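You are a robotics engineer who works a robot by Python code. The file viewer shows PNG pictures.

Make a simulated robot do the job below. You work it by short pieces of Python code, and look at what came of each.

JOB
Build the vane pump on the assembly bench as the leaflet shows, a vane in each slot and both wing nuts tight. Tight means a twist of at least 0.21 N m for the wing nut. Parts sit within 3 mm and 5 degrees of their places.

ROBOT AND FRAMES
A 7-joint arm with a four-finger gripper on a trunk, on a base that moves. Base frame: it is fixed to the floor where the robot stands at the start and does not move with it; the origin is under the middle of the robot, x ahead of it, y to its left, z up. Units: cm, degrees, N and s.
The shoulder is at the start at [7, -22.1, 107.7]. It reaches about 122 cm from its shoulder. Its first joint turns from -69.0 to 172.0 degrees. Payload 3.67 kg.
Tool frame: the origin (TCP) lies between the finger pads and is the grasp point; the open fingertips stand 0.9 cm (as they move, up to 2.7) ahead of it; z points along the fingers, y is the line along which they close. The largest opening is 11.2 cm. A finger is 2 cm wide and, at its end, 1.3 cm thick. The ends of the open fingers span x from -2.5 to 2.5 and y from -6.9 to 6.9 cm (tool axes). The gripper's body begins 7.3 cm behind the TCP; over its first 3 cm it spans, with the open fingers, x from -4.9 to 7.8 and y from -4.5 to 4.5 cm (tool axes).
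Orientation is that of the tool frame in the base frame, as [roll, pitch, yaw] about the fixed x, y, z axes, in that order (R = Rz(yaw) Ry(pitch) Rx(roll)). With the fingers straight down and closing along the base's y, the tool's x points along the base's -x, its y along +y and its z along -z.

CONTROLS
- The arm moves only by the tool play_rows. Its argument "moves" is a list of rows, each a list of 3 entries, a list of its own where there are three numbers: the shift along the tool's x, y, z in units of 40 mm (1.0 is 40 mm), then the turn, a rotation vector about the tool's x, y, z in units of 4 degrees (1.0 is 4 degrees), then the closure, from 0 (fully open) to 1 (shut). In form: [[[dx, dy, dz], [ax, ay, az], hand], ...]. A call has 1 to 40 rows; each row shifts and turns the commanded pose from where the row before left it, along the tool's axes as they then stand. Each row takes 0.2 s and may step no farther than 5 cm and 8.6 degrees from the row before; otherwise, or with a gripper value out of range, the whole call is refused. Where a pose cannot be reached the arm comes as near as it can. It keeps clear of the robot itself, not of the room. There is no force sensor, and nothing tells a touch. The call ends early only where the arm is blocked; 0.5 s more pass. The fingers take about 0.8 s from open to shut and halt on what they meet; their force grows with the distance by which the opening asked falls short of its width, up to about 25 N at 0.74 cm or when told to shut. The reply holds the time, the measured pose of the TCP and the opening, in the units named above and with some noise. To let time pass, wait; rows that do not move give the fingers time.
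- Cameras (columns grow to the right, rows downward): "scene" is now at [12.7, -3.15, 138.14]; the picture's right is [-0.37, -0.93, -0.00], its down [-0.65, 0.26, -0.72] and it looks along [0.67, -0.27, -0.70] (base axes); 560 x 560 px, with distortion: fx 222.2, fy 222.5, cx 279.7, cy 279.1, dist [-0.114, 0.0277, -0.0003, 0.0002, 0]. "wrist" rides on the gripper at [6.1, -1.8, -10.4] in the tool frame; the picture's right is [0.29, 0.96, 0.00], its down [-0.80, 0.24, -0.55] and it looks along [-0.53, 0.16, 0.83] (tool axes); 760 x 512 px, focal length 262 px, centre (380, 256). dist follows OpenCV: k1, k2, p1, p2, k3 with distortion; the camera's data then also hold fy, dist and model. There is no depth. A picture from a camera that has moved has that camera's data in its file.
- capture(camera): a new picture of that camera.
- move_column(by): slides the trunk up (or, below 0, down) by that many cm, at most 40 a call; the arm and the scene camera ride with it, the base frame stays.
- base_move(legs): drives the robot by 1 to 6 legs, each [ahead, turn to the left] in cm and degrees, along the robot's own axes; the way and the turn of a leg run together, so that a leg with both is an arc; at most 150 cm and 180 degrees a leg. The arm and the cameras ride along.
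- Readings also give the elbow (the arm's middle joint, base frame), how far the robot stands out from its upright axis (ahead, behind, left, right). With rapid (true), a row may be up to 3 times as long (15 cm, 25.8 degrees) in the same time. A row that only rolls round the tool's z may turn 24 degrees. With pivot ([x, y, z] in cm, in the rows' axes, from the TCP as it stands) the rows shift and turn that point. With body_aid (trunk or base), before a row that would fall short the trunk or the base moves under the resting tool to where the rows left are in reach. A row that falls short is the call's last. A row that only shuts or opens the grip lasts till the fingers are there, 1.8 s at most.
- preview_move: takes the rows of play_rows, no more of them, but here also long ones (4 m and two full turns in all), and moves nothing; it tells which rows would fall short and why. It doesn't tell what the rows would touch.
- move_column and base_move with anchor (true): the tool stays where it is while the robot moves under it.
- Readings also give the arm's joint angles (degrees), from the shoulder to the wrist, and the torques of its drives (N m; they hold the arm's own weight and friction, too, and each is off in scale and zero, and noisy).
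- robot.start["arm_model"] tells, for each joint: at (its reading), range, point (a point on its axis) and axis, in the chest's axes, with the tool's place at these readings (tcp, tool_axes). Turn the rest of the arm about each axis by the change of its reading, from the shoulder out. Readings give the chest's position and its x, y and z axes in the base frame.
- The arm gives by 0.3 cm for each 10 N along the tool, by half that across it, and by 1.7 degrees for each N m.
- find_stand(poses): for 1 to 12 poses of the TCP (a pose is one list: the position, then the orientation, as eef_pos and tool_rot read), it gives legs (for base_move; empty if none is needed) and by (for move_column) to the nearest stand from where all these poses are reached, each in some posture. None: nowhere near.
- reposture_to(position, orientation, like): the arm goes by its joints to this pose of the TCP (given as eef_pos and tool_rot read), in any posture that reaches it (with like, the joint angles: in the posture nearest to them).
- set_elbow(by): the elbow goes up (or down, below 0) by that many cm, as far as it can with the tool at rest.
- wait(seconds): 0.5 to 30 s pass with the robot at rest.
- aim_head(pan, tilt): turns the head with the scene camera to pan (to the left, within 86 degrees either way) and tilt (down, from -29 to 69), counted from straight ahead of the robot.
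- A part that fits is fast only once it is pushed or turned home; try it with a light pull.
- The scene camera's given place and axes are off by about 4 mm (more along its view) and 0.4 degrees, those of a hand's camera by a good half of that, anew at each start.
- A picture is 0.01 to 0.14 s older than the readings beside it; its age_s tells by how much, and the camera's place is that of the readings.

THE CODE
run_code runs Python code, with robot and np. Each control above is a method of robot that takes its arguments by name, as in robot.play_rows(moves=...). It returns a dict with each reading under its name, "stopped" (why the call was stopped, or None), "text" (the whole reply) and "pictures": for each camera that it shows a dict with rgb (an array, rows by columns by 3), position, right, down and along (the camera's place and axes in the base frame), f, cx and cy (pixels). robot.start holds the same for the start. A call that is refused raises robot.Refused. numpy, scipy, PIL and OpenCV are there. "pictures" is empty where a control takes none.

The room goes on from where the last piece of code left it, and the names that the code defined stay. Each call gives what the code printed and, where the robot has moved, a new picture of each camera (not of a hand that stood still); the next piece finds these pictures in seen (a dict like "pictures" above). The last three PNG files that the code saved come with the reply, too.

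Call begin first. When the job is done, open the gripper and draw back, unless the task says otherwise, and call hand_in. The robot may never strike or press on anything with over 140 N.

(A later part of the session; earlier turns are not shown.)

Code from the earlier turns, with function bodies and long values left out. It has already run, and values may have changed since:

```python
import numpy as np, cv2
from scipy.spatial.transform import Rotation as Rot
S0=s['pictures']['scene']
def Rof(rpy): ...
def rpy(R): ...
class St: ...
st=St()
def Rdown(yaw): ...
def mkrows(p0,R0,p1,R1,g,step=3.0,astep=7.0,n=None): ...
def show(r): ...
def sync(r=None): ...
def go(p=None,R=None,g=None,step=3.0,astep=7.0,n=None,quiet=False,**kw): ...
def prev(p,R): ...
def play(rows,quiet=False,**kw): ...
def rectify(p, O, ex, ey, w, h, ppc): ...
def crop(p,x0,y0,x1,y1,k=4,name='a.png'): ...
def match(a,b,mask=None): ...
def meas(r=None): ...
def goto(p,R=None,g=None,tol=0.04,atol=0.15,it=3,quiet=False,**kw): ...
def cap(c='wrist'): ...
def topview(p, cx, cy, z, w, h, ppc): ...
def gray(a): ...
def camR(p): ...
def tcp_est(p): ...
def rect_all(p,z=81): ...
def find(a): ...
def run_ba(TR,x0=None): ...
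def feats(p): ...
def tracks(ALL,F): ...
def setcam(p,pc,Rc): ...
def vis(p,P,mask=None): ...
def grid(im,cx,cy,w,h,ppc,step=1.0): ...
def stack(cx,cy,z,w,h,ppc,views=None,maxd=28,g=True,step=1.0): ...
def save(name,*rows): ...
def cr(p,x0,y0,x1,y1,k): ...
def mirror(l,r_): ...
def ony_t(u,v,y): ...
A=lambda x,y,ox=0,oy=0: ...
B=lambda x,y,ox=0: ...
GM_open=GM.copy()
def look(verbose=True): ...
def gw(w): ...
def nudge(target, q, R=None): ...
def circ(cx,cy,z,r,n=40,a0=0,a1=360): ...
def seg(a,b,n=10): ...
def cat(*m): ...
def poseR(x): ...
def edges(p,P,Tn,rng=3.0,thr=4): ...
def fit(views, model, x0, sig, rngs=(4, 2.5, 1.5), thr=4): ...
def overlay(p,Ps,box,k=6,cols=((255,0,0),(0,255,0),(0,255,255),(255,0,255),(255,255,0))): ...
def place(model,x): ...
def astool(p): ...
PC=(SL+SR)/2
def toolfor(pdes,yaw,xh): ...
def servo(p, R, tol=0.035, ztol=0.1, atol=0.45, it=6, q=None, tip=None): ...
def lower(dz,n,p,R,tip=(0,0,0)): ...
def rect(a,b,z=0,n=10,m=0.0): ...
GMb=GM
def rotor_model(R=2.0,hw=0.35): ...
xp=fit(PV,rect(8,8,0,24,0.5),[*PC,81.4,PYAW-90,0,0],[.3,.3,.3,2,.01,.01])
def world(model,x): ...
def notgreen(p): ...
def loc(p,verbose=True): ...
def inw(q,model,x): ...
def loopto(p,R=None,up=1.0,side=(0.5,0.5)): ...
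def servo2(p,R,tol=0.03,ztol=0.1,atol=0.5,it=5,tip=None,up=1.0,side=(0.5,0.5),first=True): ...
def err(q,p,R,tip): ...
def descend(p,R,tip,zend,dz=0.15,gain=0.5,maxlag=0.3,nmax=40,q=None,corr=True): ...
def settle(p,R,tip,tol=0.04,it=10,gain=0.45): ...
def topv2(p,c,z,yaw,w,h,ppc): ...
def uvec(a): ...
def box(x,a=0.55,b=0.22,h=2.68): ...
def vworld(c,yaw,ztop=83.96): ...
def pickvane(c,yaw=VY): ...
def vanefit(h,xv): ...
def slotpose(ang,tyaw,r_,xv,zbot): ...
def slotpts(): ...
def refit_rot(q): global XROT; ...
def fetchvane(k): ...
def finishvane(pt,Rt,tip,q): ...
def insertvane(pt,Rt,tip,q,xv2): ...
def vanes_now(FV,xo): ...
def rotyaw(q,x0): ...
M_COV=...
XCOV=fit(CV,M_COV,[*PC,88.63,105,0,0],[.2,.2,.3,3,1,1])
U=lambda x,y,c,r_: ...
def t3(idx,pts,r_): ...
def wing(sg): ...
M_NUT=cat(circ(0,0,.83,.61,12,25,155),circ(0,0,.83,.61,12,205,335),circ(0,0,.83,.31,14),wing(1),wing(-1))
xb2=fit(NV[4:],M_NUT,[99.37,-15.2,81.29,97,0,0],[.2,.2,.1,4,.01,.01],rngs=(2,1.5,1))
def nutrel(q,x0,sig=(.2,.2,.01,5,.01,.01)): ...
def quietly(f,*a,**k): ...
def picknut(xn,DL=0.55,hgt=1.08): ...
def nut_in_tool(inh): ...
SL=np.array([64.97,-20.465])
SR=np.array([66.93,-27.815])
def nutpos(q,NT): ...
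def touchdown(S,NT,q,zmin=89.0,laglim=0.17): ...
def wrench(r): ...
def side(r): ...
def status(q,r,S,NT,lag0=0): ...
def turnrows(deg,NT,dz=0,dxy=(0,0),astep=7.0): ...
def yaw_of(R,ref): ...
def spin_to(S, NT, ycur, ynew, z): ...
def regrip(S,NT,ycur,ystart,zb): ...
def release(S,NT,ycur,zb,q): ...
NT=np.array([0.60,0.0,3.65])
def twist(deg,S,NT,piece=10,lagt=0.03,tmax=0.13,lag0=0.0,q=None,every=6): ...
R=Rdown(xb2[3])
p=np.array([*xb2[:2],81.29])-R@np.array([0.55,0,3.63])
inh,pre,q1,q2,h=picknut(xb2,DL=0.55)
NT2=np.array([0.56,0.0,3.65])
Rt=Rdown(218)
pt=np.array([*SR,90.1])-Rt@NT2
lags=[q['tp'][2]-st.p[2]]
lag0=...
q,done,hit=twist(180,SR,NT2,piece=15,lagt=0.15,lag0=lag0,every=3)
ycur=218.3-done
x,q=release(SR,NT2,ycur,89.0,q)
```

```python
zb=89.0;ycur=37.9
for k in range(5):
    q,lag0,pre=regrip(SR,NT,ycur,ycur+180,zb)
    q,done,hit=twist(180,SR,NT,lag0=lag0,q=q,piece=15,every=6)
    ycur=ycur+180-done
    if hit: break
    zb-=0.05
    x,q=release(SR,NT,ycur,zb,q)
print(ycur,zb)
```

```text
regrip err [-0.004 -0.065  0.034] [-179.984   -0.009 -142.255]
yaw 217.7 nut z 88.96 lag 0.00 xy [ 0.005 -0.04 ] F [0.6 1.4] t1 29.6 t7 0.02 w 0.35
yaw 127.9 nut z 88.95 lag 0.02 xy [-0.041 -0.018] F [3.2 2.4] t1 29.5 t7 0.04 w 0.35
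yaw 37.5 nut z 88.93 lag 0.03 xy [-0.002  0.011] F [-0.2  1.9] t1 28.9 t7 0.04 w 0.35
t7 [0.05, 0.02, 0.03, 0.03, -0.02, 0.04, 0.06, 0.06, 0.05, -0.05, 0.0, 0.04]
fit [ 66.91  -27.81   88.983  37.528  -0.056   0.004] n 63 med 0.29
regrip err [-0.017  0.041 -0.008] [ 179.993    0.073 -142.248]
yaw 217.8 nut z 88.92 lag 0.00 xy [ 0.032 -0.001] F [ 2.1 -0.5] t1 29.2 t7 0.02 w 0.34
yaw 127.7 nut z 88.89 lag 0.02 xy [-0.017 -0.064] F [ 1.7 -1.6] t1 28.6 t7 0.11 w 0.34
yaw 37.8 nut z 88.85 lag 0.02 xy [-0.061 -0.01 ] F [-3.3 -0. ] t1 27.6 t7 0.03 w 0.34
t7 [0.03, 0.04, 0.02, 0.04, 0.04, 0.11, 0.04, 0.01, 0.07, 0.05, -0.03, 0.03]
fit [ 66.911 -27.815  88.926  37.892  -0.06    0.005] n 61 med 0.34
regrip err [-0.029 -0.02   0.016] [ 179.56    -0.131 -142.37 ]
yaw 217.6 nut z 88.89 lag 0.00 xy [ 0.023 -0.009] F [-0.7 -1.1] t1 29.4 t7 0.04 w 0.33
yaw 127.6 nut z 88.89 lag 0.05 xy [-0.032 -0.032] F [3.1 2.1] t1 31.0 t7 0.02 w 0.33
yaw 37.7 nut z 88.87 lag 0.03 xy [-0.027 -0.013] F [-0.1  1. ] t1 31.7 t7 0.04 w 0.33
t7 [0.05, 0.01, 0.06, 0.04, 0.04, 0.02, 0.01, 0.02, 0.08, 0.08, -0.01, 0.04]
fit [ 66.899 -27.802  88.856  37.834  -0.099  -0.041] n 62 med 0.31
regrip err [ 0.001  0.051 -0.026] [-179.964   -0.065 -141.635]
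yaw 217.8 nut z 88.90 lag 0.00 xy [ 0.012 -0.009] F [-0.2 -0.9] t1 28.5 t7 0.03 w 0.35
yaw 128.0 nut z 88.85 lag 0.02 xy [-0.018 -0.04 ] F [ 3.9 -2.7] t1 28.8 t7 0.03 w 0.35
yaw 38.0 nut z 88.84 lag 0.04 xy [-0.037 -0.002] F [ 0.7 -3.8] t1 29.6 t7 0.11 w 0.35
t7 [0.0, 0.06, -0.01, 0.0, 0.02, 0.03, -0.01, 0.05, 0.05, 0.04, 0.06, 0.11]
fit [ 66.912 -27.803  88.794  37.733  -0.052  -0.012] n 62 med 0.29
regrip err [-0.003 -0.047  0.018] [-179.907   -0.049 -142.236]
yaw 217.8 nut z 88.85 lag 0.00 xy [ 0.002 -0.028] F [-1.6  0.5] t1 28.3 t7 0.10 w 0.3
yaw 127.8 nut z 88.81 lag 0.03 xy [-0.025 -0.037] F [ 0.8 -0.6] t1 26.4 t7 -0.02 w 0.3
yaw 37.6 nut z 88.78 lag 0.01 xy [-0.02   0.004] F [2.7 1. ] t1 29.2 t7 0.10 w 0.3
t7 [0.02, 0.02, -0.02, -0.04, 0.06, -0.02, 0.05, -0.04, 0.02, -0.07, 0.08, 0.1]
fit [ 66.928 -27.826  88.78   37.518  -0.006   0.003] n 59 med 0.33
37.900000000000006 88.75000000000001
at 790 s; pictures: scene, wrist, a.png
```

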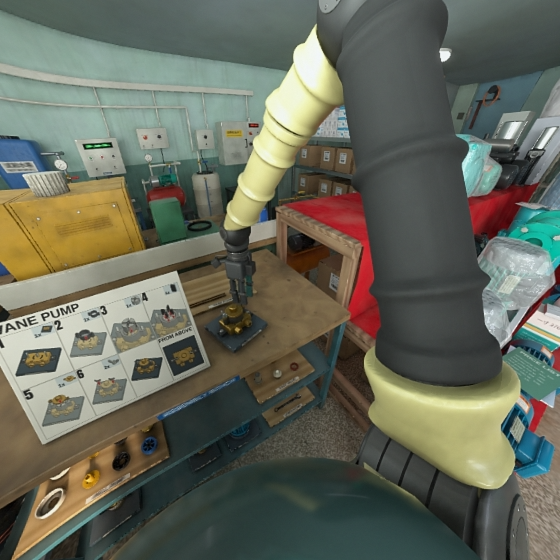

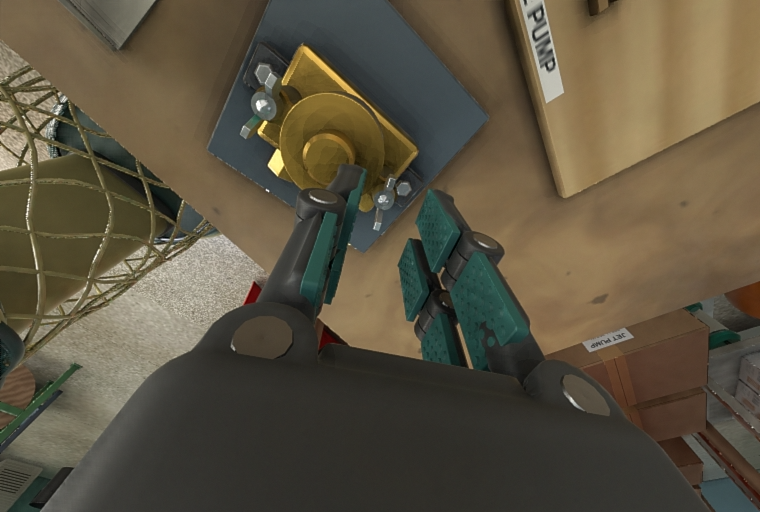

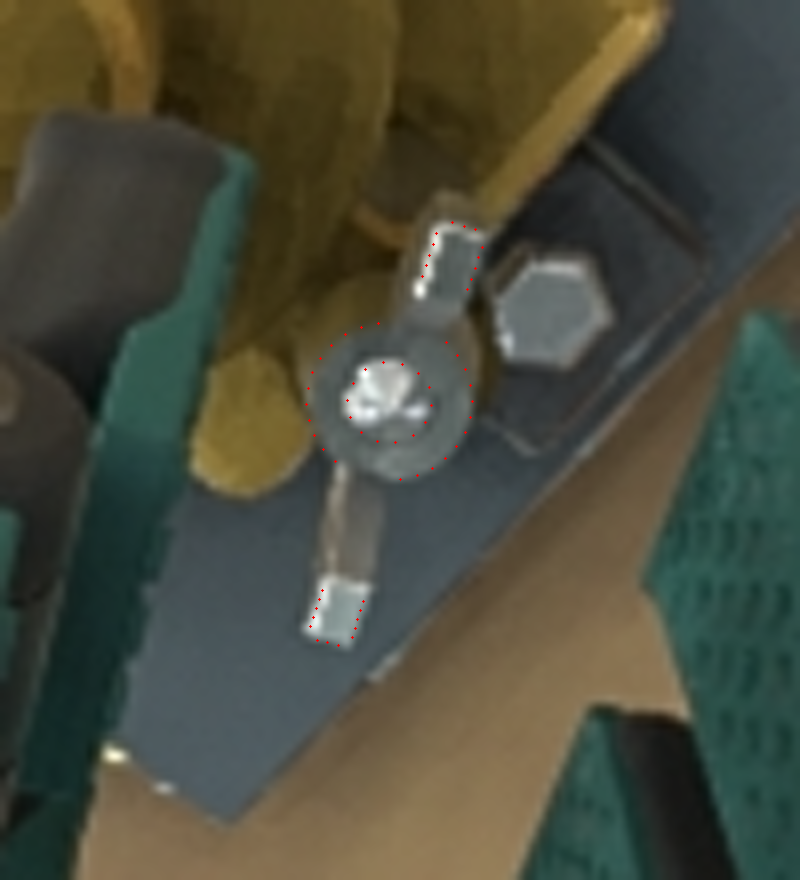

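```python
zb=88.76;ycur=37.7
for k in range(3):
    q,lag0,pre=regrip(SR,NT,ycur,ycur+180,zb)
    q,done,hit=twist(180,SR,NT,lag0=lag0,q=q,piece=6,every=10,tmax=0.15)
    ycur=ycur+180-done
    if hit: break
    zb=max(88.69,zb-0.05)
    x,q=release(SR,NT,ycur,zb,q)
print(ycur,zb)
```

```text
regrip err [ 0.055 -0.025  0.037] [-179.86    -0.005 -142.23 ]
yaw 217.8 nut z 88.73 lag 0.00 xy [ 0.014 -0.027] F [-1.3  0.2] t1 28.3 t7 0.05 w 0.31
yaw 157.6 nut z 88.71 lag 0.03 xy [-0.019 -0.033] F [-1.5 -2.2] t1 27.8 t7 0.00 w 0.31
yaw 98.1 nut z 88.67 lag 0.01 xy [-0.033 -0.02 ] F [0.6 4.8] t1 27.8 t7 -0.01 w 0.31
yaw 38.0 nut z 88.67 lag 0.04 xy [-0.005 -0.003] F [-1.6  0.7] t1 26.8 t7 0.11 w 0.31
t7 [0.11, 0.02, 0.05, 0.04, 0.08, 0.01, 0.01, 0.05, -0.01, 0.0, 0.01, -0.01, -0.01, 0.01, 0.03, -0.01, 0.07, 0.0, -0.05, -0.01, -0.01, -0.07, -0.06, 0.01, -0.03, 0.02, 0.08, -0.02, 0.03, 0.11]
fit [ 66.912 -27.818  88.717  37.883  -0.042   0.014] n 60 med 0.25
regrip err [ 0.036  0.053 -0.094] [ 179.929    0.089 -142.233]
yaw 217.8 nut z 88.69 lag 0.00 xy [ 0.002 -0.032] F [-1.   1.6] t1 28.9 t7 0.05 w 0.33
yaw 157.8 nut z 88.66 lag 0.02 xy [-0.033 -0.037] F [2.7 2.1] t1 31.3 t7 0.05 w 0.33
yaw 98.1 nut z 88.66 lag 0.01 xy [-0.037  0.01 ] F [0.5 2.2] t1 29.7 t7 0.06 w 0.33
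yaw 38.2 nut z 88.68 lag 0.03 xy [0.007 0.023] F [0.8 1.7] t1 30.9 t7 0.15 w 0.33
t7 [0.01, 0.06, 0.03, 0.08, 0.06, 0.03, 0.03, 0.06, -0.04, 0.05, 0.02, 0.05, 0.0, 0.07, 0.0, -0.02, 0.04, 0.04, 0.0, 0.06, 0.01, 0.04, 0.09, 0.08, 0.11, 0.1, 0.12, 0.14, 0.13, 0.15]
fit [ 66.91  -27.81   88.683  37.843  -0.025  -0.008] n 59 med 0.35
regrip err [0.033 0.059 0.062] [-179.995   -0.105 -142.487]
yaw 217.4 nut z 88.61 lag 0.00 xy [ 0.026 -0.023] F [ 2.  -3.2] t1 29.9 t7 -0.02 w 0.35
yaw 175.8 nut z 88.60 lag 0.03 xy [-0.002 -0.036] F [ 1.6 -0.5] t1 30.1 t7 0.21 w 0.37
TORQUE
t7 [0.01, 0.17, 0.15, 0.15, 0.17, 0.15, 0.21]
175.7 88.69
at 867 s; pictures: scene, wrist, a.png
```

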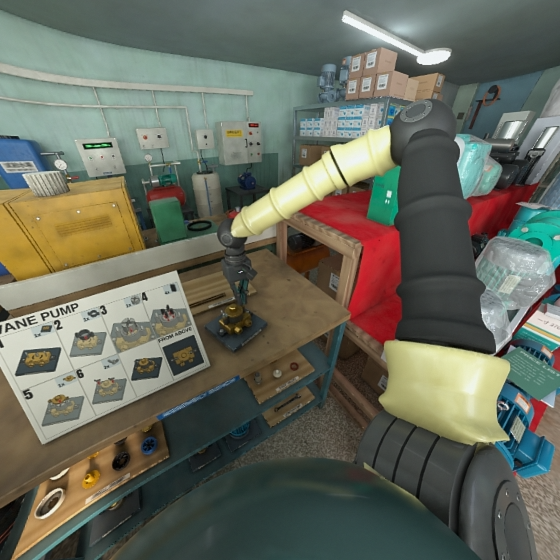

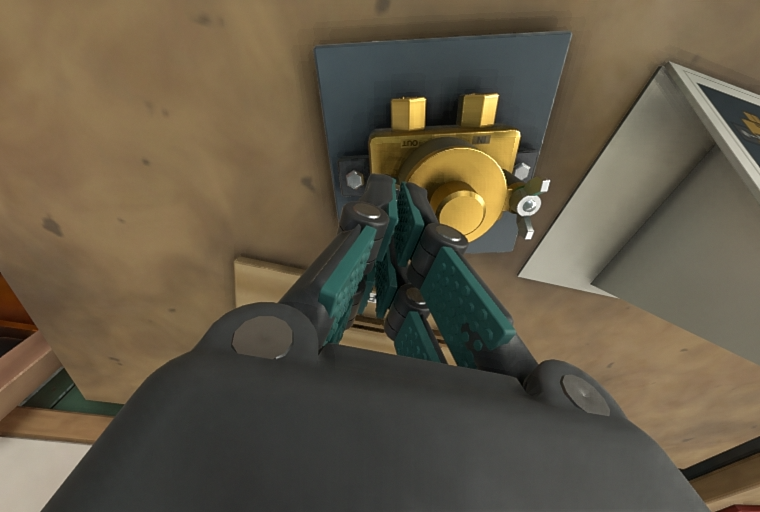

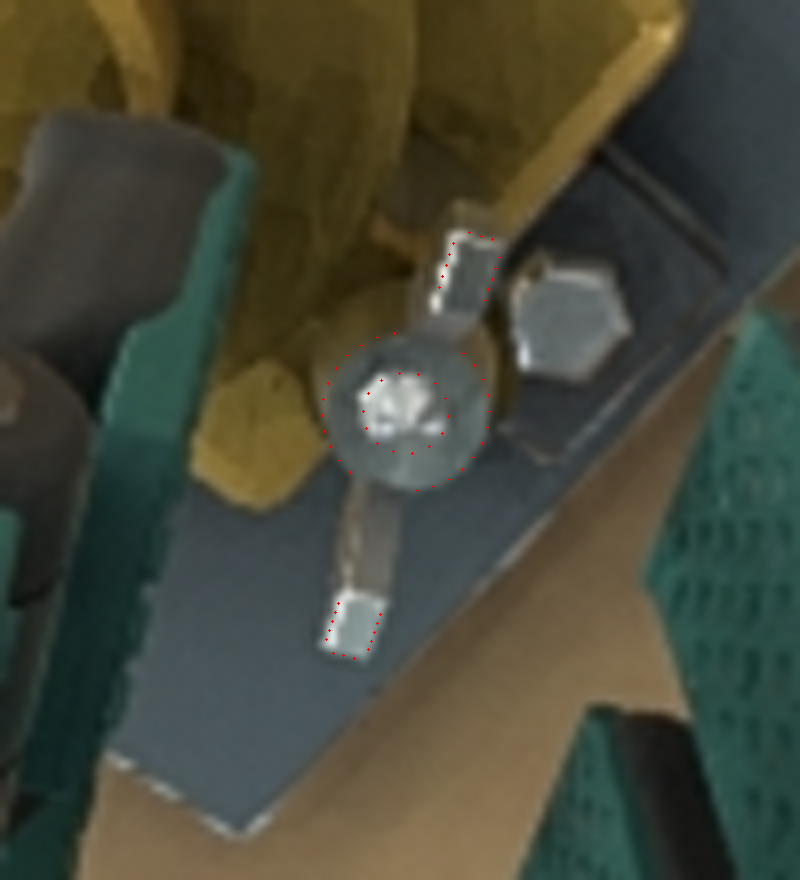

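```python
q,done,hit=twist(70,SR,NT,lag0=lag0,q=q,piece=3.5,every=1,tmax=0.40)
ycur-=done;print(ycur)
save('a.png',[overlay(astool(q),[nut_in_tool(NT)],(360,160,425,250),9)])
```

```text
yaw 172.8 nut z 88.61 lag 0.04 xy [ 0.007 -0.043] F [-1.7  2.2] t1 29.2 t7 0.16 w 0.37
yaw 169.5 nut z 88.62 lag 0.05 xy [ 0.008 -0.025] F [-1.2 -2.3] t1 31.1 t7 0.20 w 0.37
yaw 165.4 nut z 88.61 lag 0.03 xy [-0.    -0.047] F [-0.7 -6.1] t1 31.1 t7 0.23 w 0.37
yaw 162.3 nut z 88.60 lag 0.02 xy [-0.   -0.05] F [-0.7 -0.5] t1 30.8 t7 0.15 w 0.37
yaw 158.6 nut z 88.61 lag 0.03 xy [-0.004 -0.021] F [ 0.1 -2.1] t1 32.2 t7 0.29 w 0.37
yaw 155.4 nut z 88.61 lag 0.03 xy [-0.011 -0.033] F [1.2 0.6] t1 31.2 t7 0.15 w 0.37
yaw 151.7 nut z 88.61 lag 0.03 xy [-0.013 -0.033] F [0.2 0.8] t1 31.3 t7 0.28 w 0.37
yaw 148.3 nut z 88.63 lag 0.05 xy [-0.011 -0.021] F [-2.7 -1.3] t1 31.0 t7 0.27 w 0.37
yaw 144.9 nut z 88.61 lag 0.02 xy [-0.006 -0.016] F [0.3 0.2] t1 31.6 t7 0.21 w 0.37
yaw 141.4 nut z 88.63 lag 0.04 xy [-0.004 -0.013] F [ 2.5 -1.5] t1 32.0 t7 0.25 w 0.37
yaw 137.6 nut z 88.62 lag 0.03 xy [-0.015 -0.016] F [-1.5  1.3] t1 31.9 t7 0.28 w 0.37
yaw 134.4 nut z 88.62 lag 0.02 xy [-0.023 -0.039] F [-2.4  3.6] t1 30.7 t7 0.27 w 0.37
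yaw 130.7 nut z 88.62 lag 0.03 xy [-0.02  -0.032] F [-0.5  0.2] t1 32.2 t7 0.30 w 0.37
yaw 127.2 nut z 88.63 lag 0.04 xy [-0.027 -0.04 ] F [-3.5  2.2] t1 31.8 t7 0.32 w 0.37
yaw 123.8 nut z 88.63 lag 0.03 xy [-0.02  -0.042] F [1.1 1.4] t1 31.2 t7 0.37 w 0.37
yaw 120.1 nut z 88.62 lag 0.03 xy [-0.026 -0.022] F [-2.6  3.2] t1 30.8 t7 0.21 w 0.37
yaw 117.1 nut z 88.62 lag 0.03 xy [-0.027 -0.041] F [-0.7  5.8] t1 31.4 t7 0.39 w 0.37
yaw 113.6 nut z 88.62 lag 0.02 xy [-0.023 -0.043] F [0.1 3.5] t1 30.8 t7 0.36 w 0.37
yaw 110.0 nut z 88.62 lag 0.03 xy [-0.021 -0.032] F [0.5 0.4] t1 31.2 t7 0.39 w 0.37
yaw 106.7 nut z 88.63 lag 0.03 xy [-0.022 -0.044] F [0.4 2.2] t1 31.1 t7 0.36 w 0.37
t7 [0.16, 0.2, 0.23, 0.15, 0.29, 0.15, 0.28, 0.27, 0.21, 0.25, 0.28, 0.27, 0.3, 0.32, 0.37, 0.21, 0.39, 0.36, 0.39, 0.36]
105.69999999999999
at 877 s; pictures: scene, wrist, a.png
```

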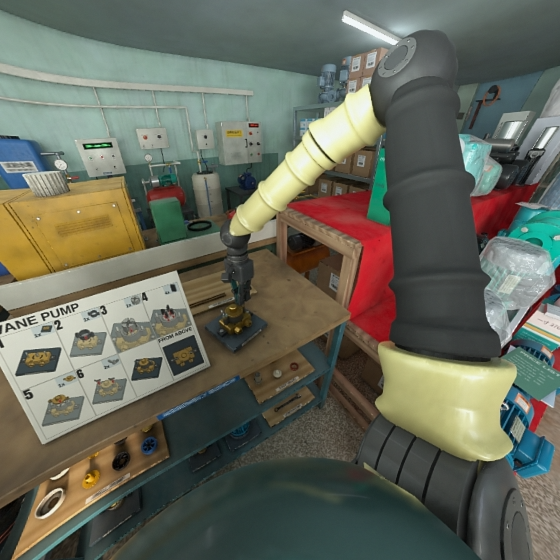

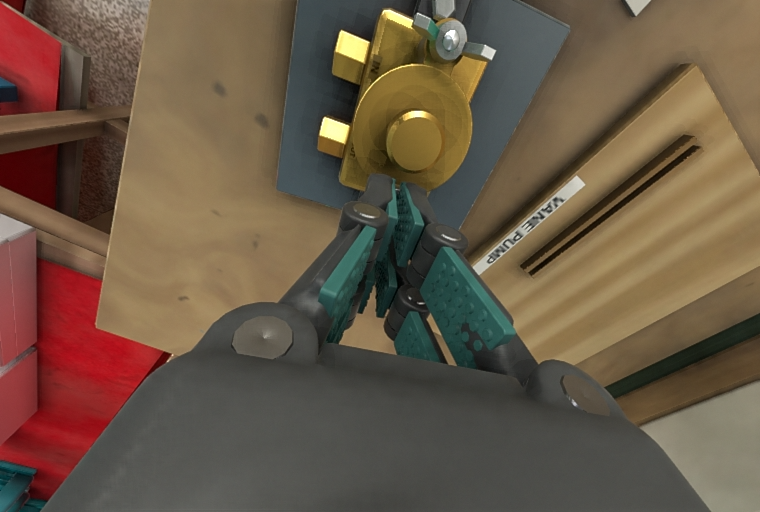

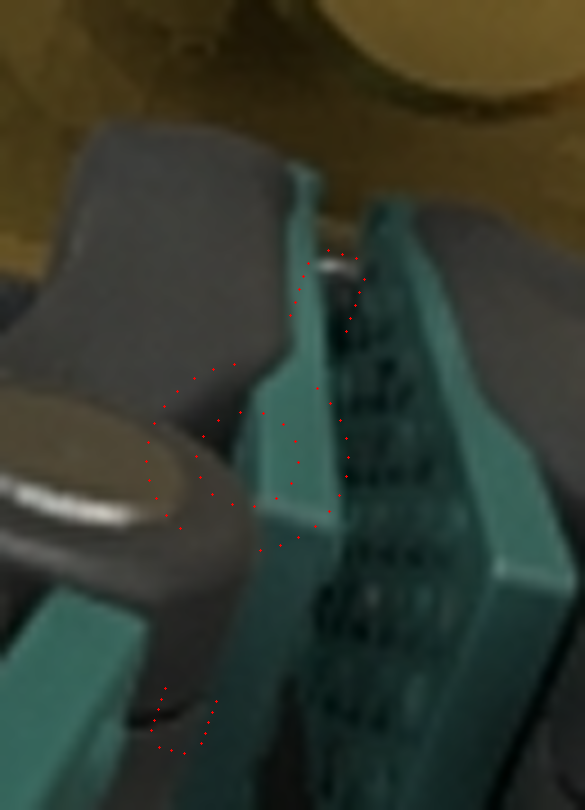

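```python
q,done,hit=twist(2.4,SR,NT,lag0=lag0,q=q,piece=1.2,every=1,tmax=0.5)
ycur-=done
x,q=release(SR,NT,ycur,88.67,q);XR_=x
import shutil;shutil.copy('a.png','b.png')
go(st.p+[0,0,1.5],quiet=True)
go([66.5,-24,95.5],Rdown(194.3),quiet=True)
R=Rdown(194.3);go(np.array([*SL,88.69+1.8])-R@NT,R,quiet=True)
q,lag0,pre=regrip(SL,NT,194.3,374.3,88.69)
ycur=374.3
q,done,hit=twist(90,SL,NT,lag0=lag0,q=q,piece=4.5,every=1,tmax=0.42)
ycur-=done;print(ycur)
```

```text
yaw 105.3 nut z 88.62 lag 0.02 xy [-0.024 -0.032] F [2.9 0.3] t1 31.7 t7 0.43 w 0.37
yaw 104.0 nut z 88.62 lag 0.03 xy [-0.031 -0.031] F [0.4 0.9] t1 31.1 t7 0.43 w 0.37
t7 [0.43, 0.43]
fit [ 66.93  -27.82   88.689 104.19   -0.022   0.036] n 60 med 0.29
regrip err [-0.025 -0.018  0.025] [179.93    0.025  14.32 ]
yaw 14.3 nut z 88.71 lag 0.00 xy [0.002 0.041] F [-2.1  0.5] t1 27.8 t7 0.06 w 0.31
yaw 10.3 nut z 88.71 lag 0.01 xy [-0.011  0.046] F [-1.   2.9] t1 27.6 t7 0.19 w 0.36
yaw 5.8 nut z 88.70 lag 0.02 xy [-0.013  0.051] F [0.  3.7] t1 28.1 t7 0.13 w 0.36
yaw 1.4 nut z 88.70 lag 0.01 xy [0.005 0.051] F [0.1 2.6] t1 26.7 t7 0.24 w 0.36
yaw 357.0 nut z 88.70 lag 0.02 xy [0.006 0.043] F [-1.7  2.7] t1 26.4 t7 0.25 w 0.36
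yaw 352.4 nut z 88.71 lag 0.03 xy [-0.004  0.052] F [-2.   2.2] t1 26.5 t7 0.26 w 0.36
yaw 348.3 nut z 88.70 lag 0.03 xy [-0.017  0.043] F [-1.7  2.4] t1 28.1 t7 0.19 w 0.36
yaw 343.6 nut z 88.72 lag 0.04 xy [0.001 0.047] F [1.8 1. ] t1 27.4 t7 0.32 w 0.36
yaw 339.2 nut z 88.71 lag 0.03 xy [0.002 0.046] F [-1.7 -1.6] t1 26.9 t7 0.26 w 0.36
yaw 334.7 nut z 88.70 lag 0.02 xy [0.007 0.03 ] F [ 1.1 -0.4] t1 27.1 t7 0.29 w 0.36
yaw 330.2 nut z 88.70 lag 0.02 xy [0.012 0.041] F [-2.  -0.6] t1 26.8 t7 0.29 w 0.36
yaw 325.6 nut z 88.69 lag 0.02 xy [0.02  0.036] F [ 0. -1.] t1 26.7 t7 0.22 w 0.36
yaw 321.3 nut z 88.68 lag 0.02 xy [0.021 0.036] F [-1.2 -1.7] t1 26.8 t7 0.37 w 0.36
yaw 316.6 nut z 88.71 lag 0.05 xy [0.024 0.024] F [-0.8 -0.8] t1 27.0 t7 0.33 w 0.36
yaw 312.2 nut z 88.72 lag 0.05 xy [0.024 0.047] F [0.9 0.7] t1 27.4 t7 0.36 w 0.36
yaw 307.6 nut z 88.70 lag 0.02 xy [0.017 0.032] F [-1.5 -0.7] t1 27.0 t7 0.33 w 0.36
yaw 303.3 nut z 88.67 lag -0.00 xy [0.017 0.046] F [-2.8  3.4] t1 26.4 t7 0.38 w 0.36
yaw 298.7 nut z 88.68 lag 0.02 xy [0.017 0.033] F [-1.5  3. ] t1 26.6 t7 0.31 w 0.36
yaw 294.4 nut z 88.69 lag 0.04 xy [0.036 0.041] F [-1.5  0.5] t1 26.0 t7 0.35 w 0.36
yaw 289.8 nut z 88.67 lag 0.01 xy [0.024 0.027] F [-0.8 -1.4] t1 27.2 t7 0.42 w 0.36
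yaw 285.3 nut z 88.71 lag 0.06 xy [0.013 0.027] F [ 0.6 -1.3] t1 27.5 t7 0.35 w 0.36
t7 [0.19, 0.13, 0.24, 0.25, 0.26, 0.19, 0.32, 0.26, 0.29, 0.29, 0.22, 0.37, 0.33, 0.36, 0.33, 0.38, 0.31, 0.35, 0.42, 0.35]
284.3
at 907 s; pictures: scene, wrist, a.png, b.png
```

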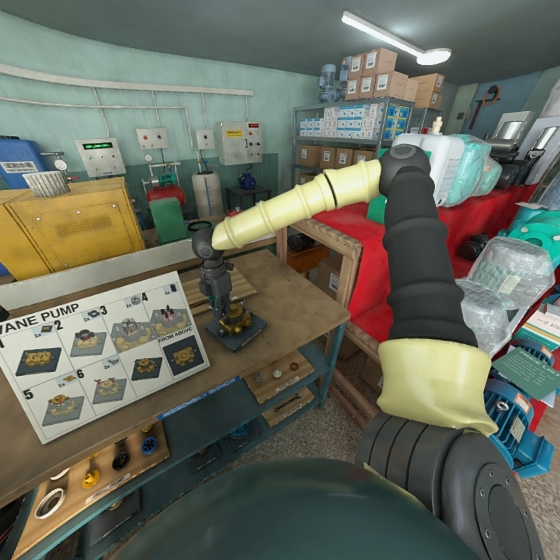

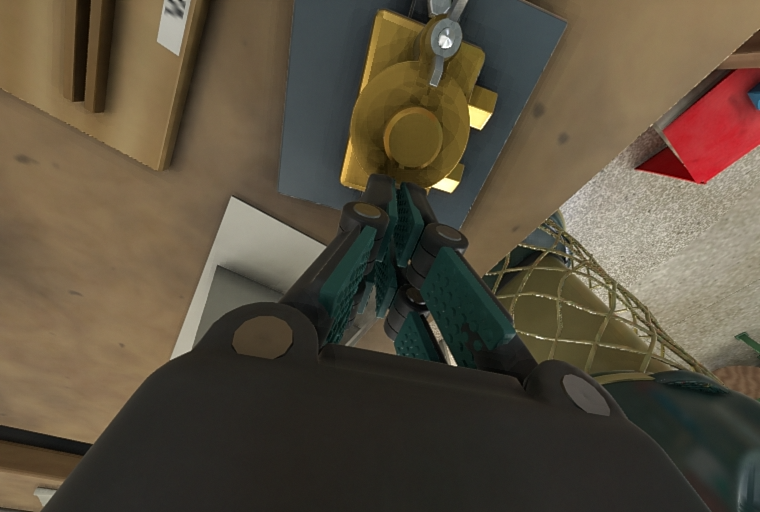

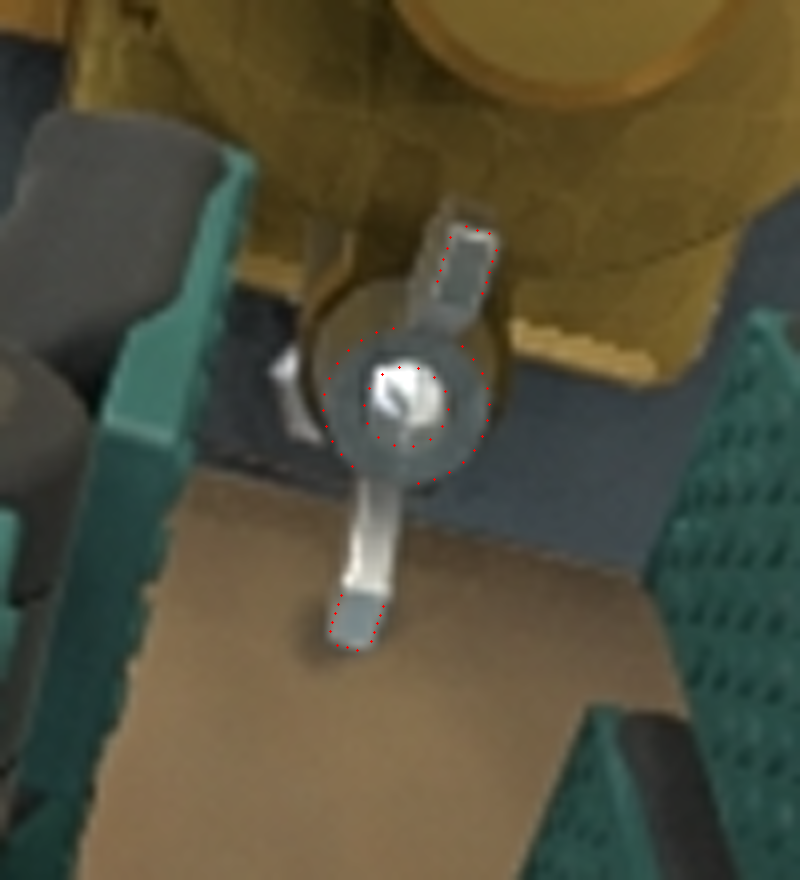

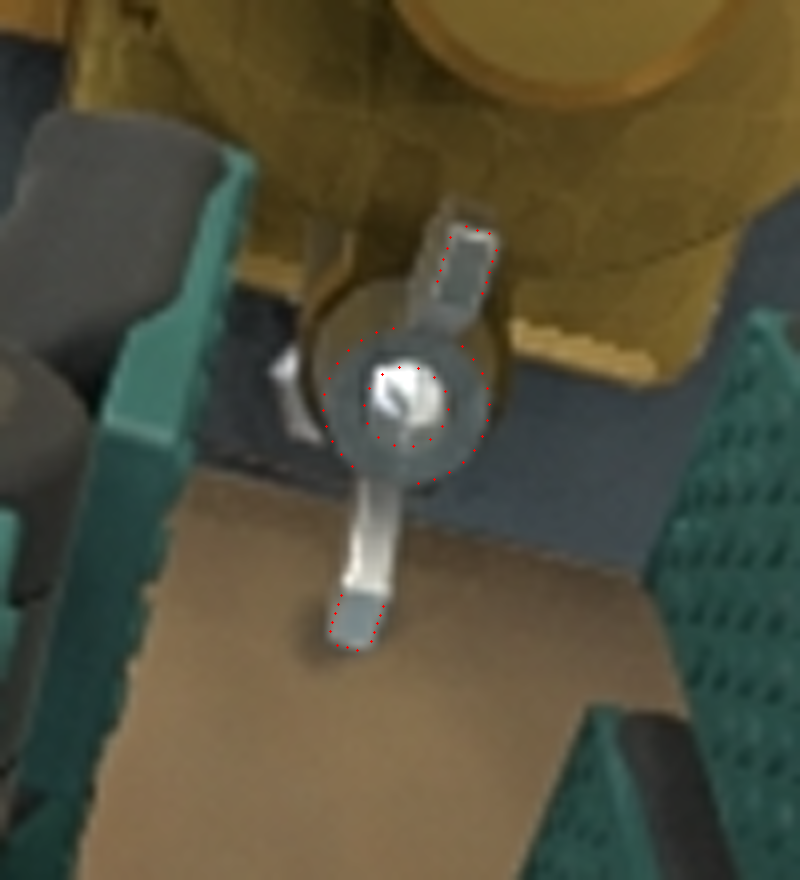

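```python
x,q=release(SL,NT,285.3,88.67,q)
go(st.p+[0,0,1.5],quiet=True)
go(g=0.0,n=1,quiet=True)
FV=[]
for p,yaw in [([66,-23.5,95],285),([67.5,-24,95],240),([68,-24,95],195),([68,-25.5,95],150),([66.5,-25.5,95],105)]:
    go(p,Rdown(yaw),quiet=True);FV.append(look(False))
GM=GM_open
print('cover');fit(FV,M_COV,XCOV,[.2,.2,.3,3,1,1])
print('nuts');fit(FV,M_NUT,[*SL,88.68,105,0,0],[.1,.1,.2,4,1,1],rngs=(2,1.5,1));fit(FV,M_NUT,[*SR,88.68,105,0,0],[.1,.1,.2,4,1,1],rngs=(2,1.5,1))
print('plate');fit(FV,rect(8,8,0,24,0.5),xp,[.3,.3,.3,2,.01,.01])
GM=GMb
Rs_=Rot.from_euler('y',-35,degrees=True).as_matrix()@Rdown(190)
go([64,-26,97],Rdown(190),quiet=True)
prev([61,-26,93],Rs_)
go([61,-26,94],Rs_);h=cap()
save('a.png',[cv2.resize(h['rgb'][20:260,260:540][::-1,::-1],None,fx=4,fy=4,interpolation=cv2.INTER_CUBIC)])
save('b.png',[topv2(FV[2],PC,89.2,15,14,10,80)])
```

```text
fit [ 64.974 -20.464  88.654 286.67   -0.049   0.024] n 58 med 0.24
cover
fit [ 65.976 -24.166  88.704 104.835  -0.018  -0.131] n 406 med 0.29
nuts
fit [ 64.992 -20.481  88.715 105.637  -0.757   0.374] n 311 med 0.21
fit [ 66.932 -27.802  88.729 104.547  -0.275  -0.087] n 309 med 0.29
plate
fit [ 65.955 -24.142  81.889  14.97    0.006   0.004] n 452 med 0.19
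every row is in reach
t 924.3 pos [61.08, -26.4, 94.22] rot [-173.2, 34.2, -166.6] w 11.22 q [154.9, 47.1, 20.1, 139.1, -114.7, -44.3, 78.5] stop None
at 924 s; pictures: scene, wrist, a.png, b.png
```

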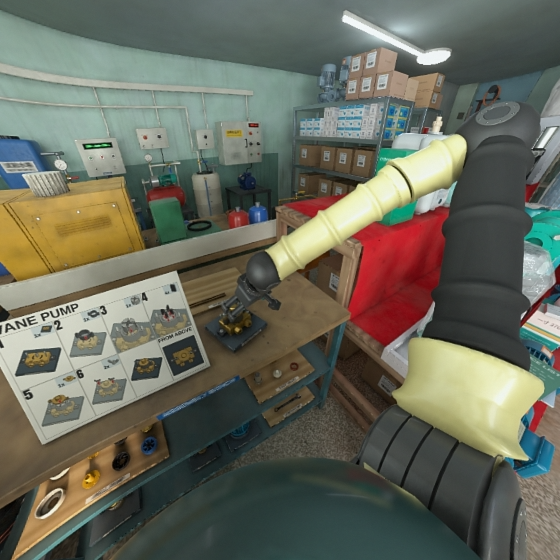

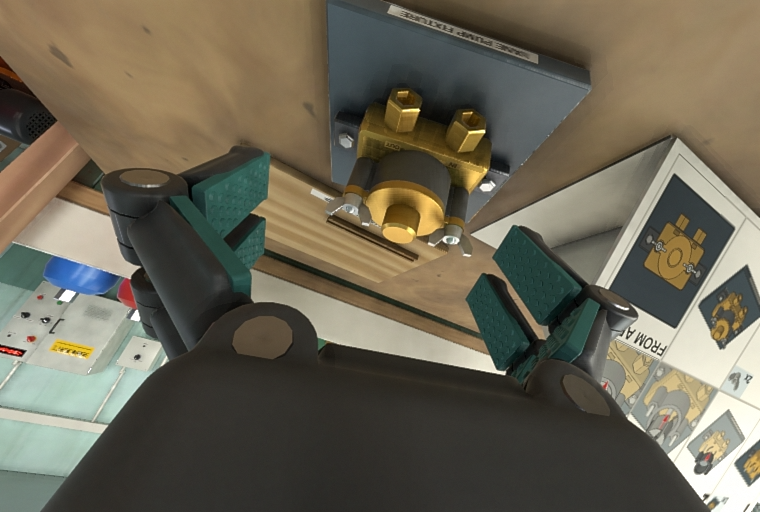

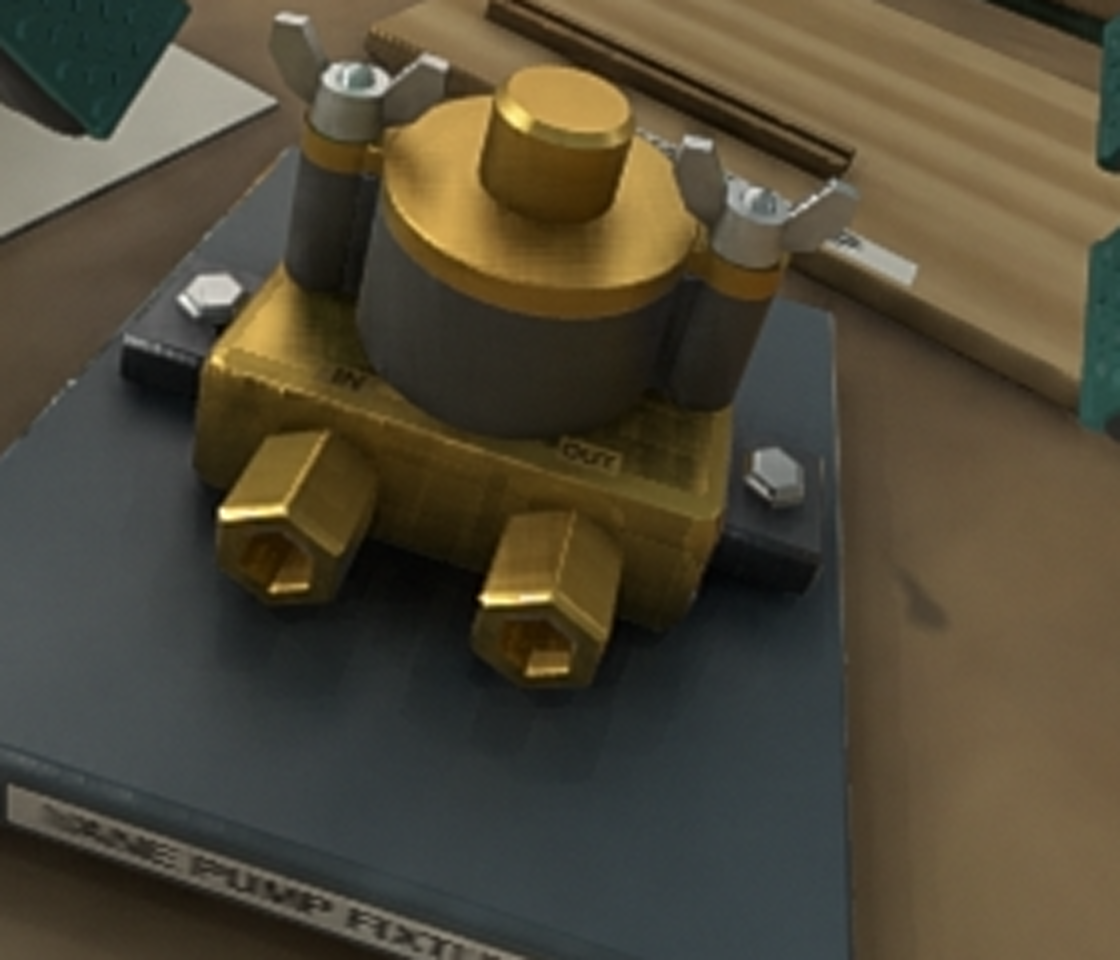

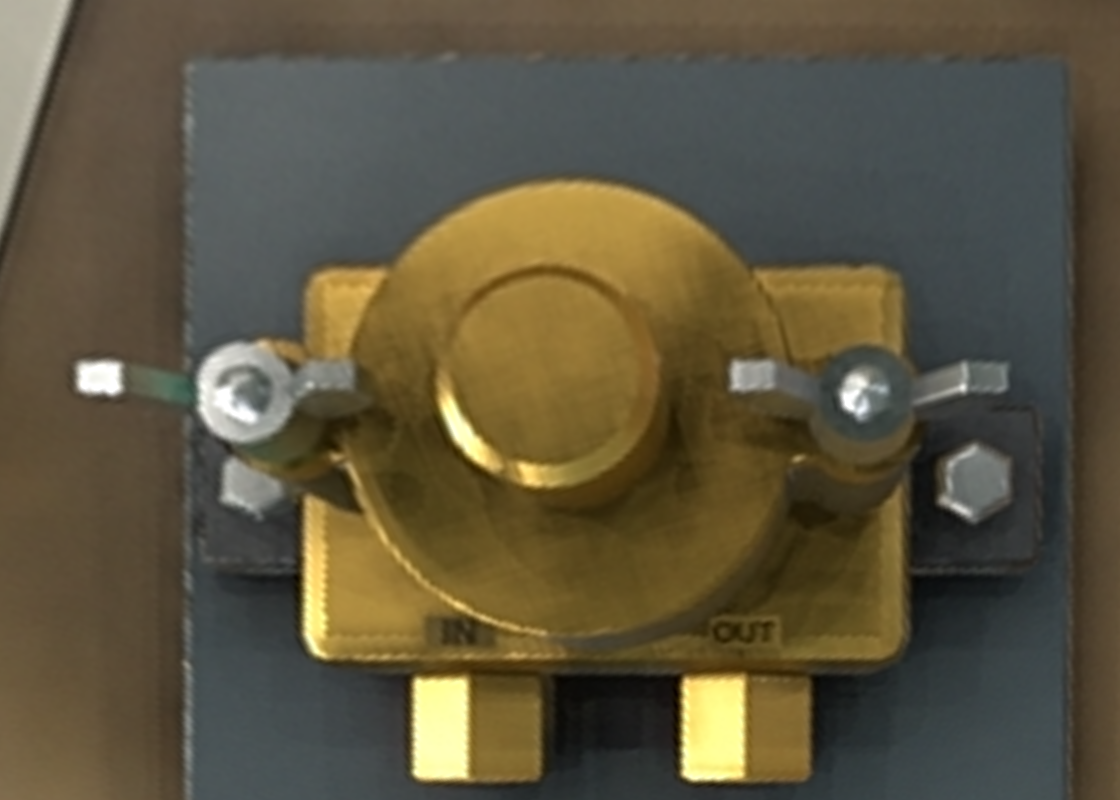

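```python
go([62,-30,102],Rot.from_euler('y',-15,degrees=True).as_matrix()@Rdown(185),quiet=True)
go([60,-42,112],Rdown(180))
robot.aim_head(pan=-21.9,tilt=44.1)
r=robot.wait(seconds=2);show(r)
sc=cap('scene')
save('a.png',[cv2.resize(p['rgb'][200:370,60:330],None,fx=3,fy=3,interpolation=cv2.INTER_CUBIC) for p in (S0,sc)])
```

```text
t 927.1 pos [60.21, -42.34, 112.26] rot [-179.7, -0.2, -179.2] w 11.22 q [159.4, 61.8, 35.6, 110.6, -61.1, -91.8, 33.7] stop None
t 930.3 pos [60.25, -42.35, 112.23] rot [-179.7, -0.2, -179.2] w 11.22 q [159.4, 61.7, 35.6, 110.6, -61.1, -91.8, 33.8] stop None
at 930 s; pictures: scene, wrist, a.png
```

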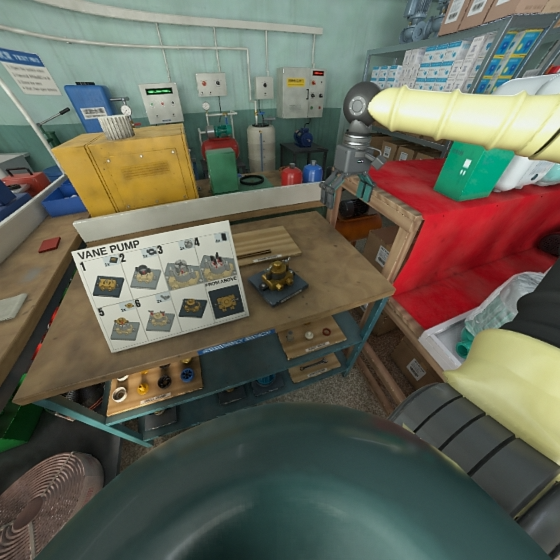

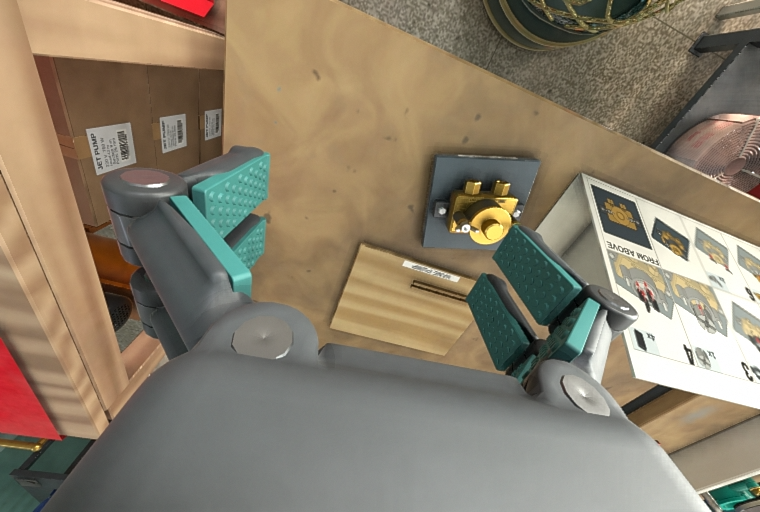

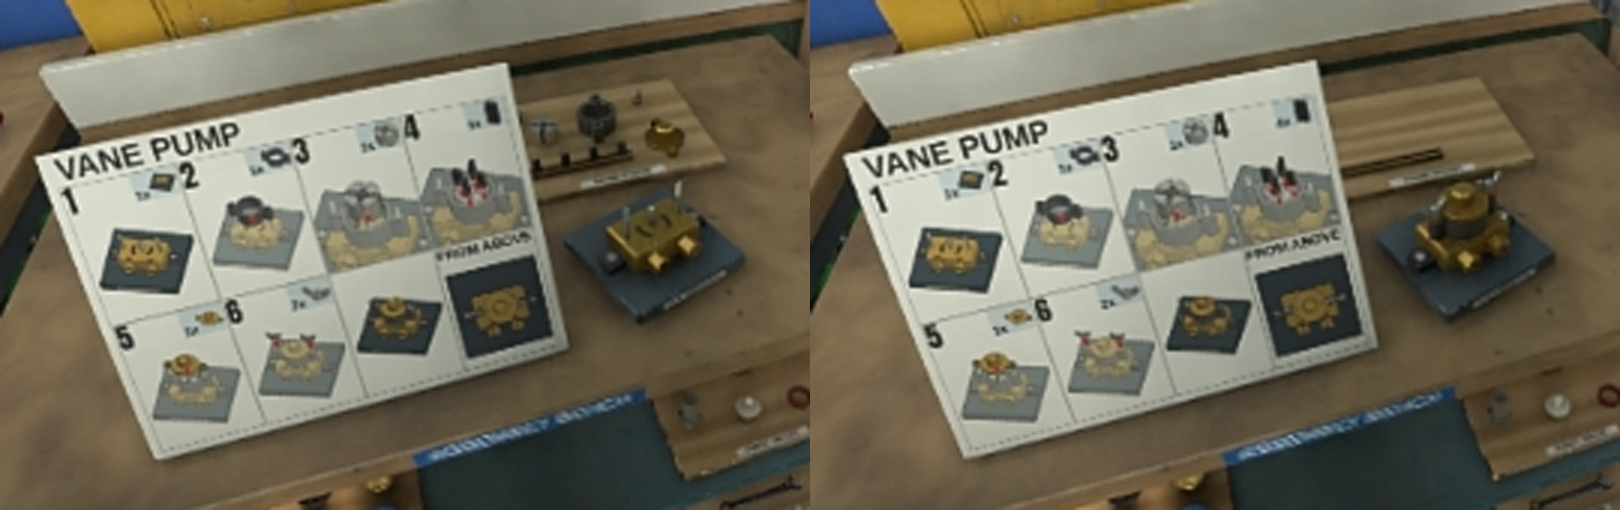

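Request:
hand_in()

```text
Handed in.
```

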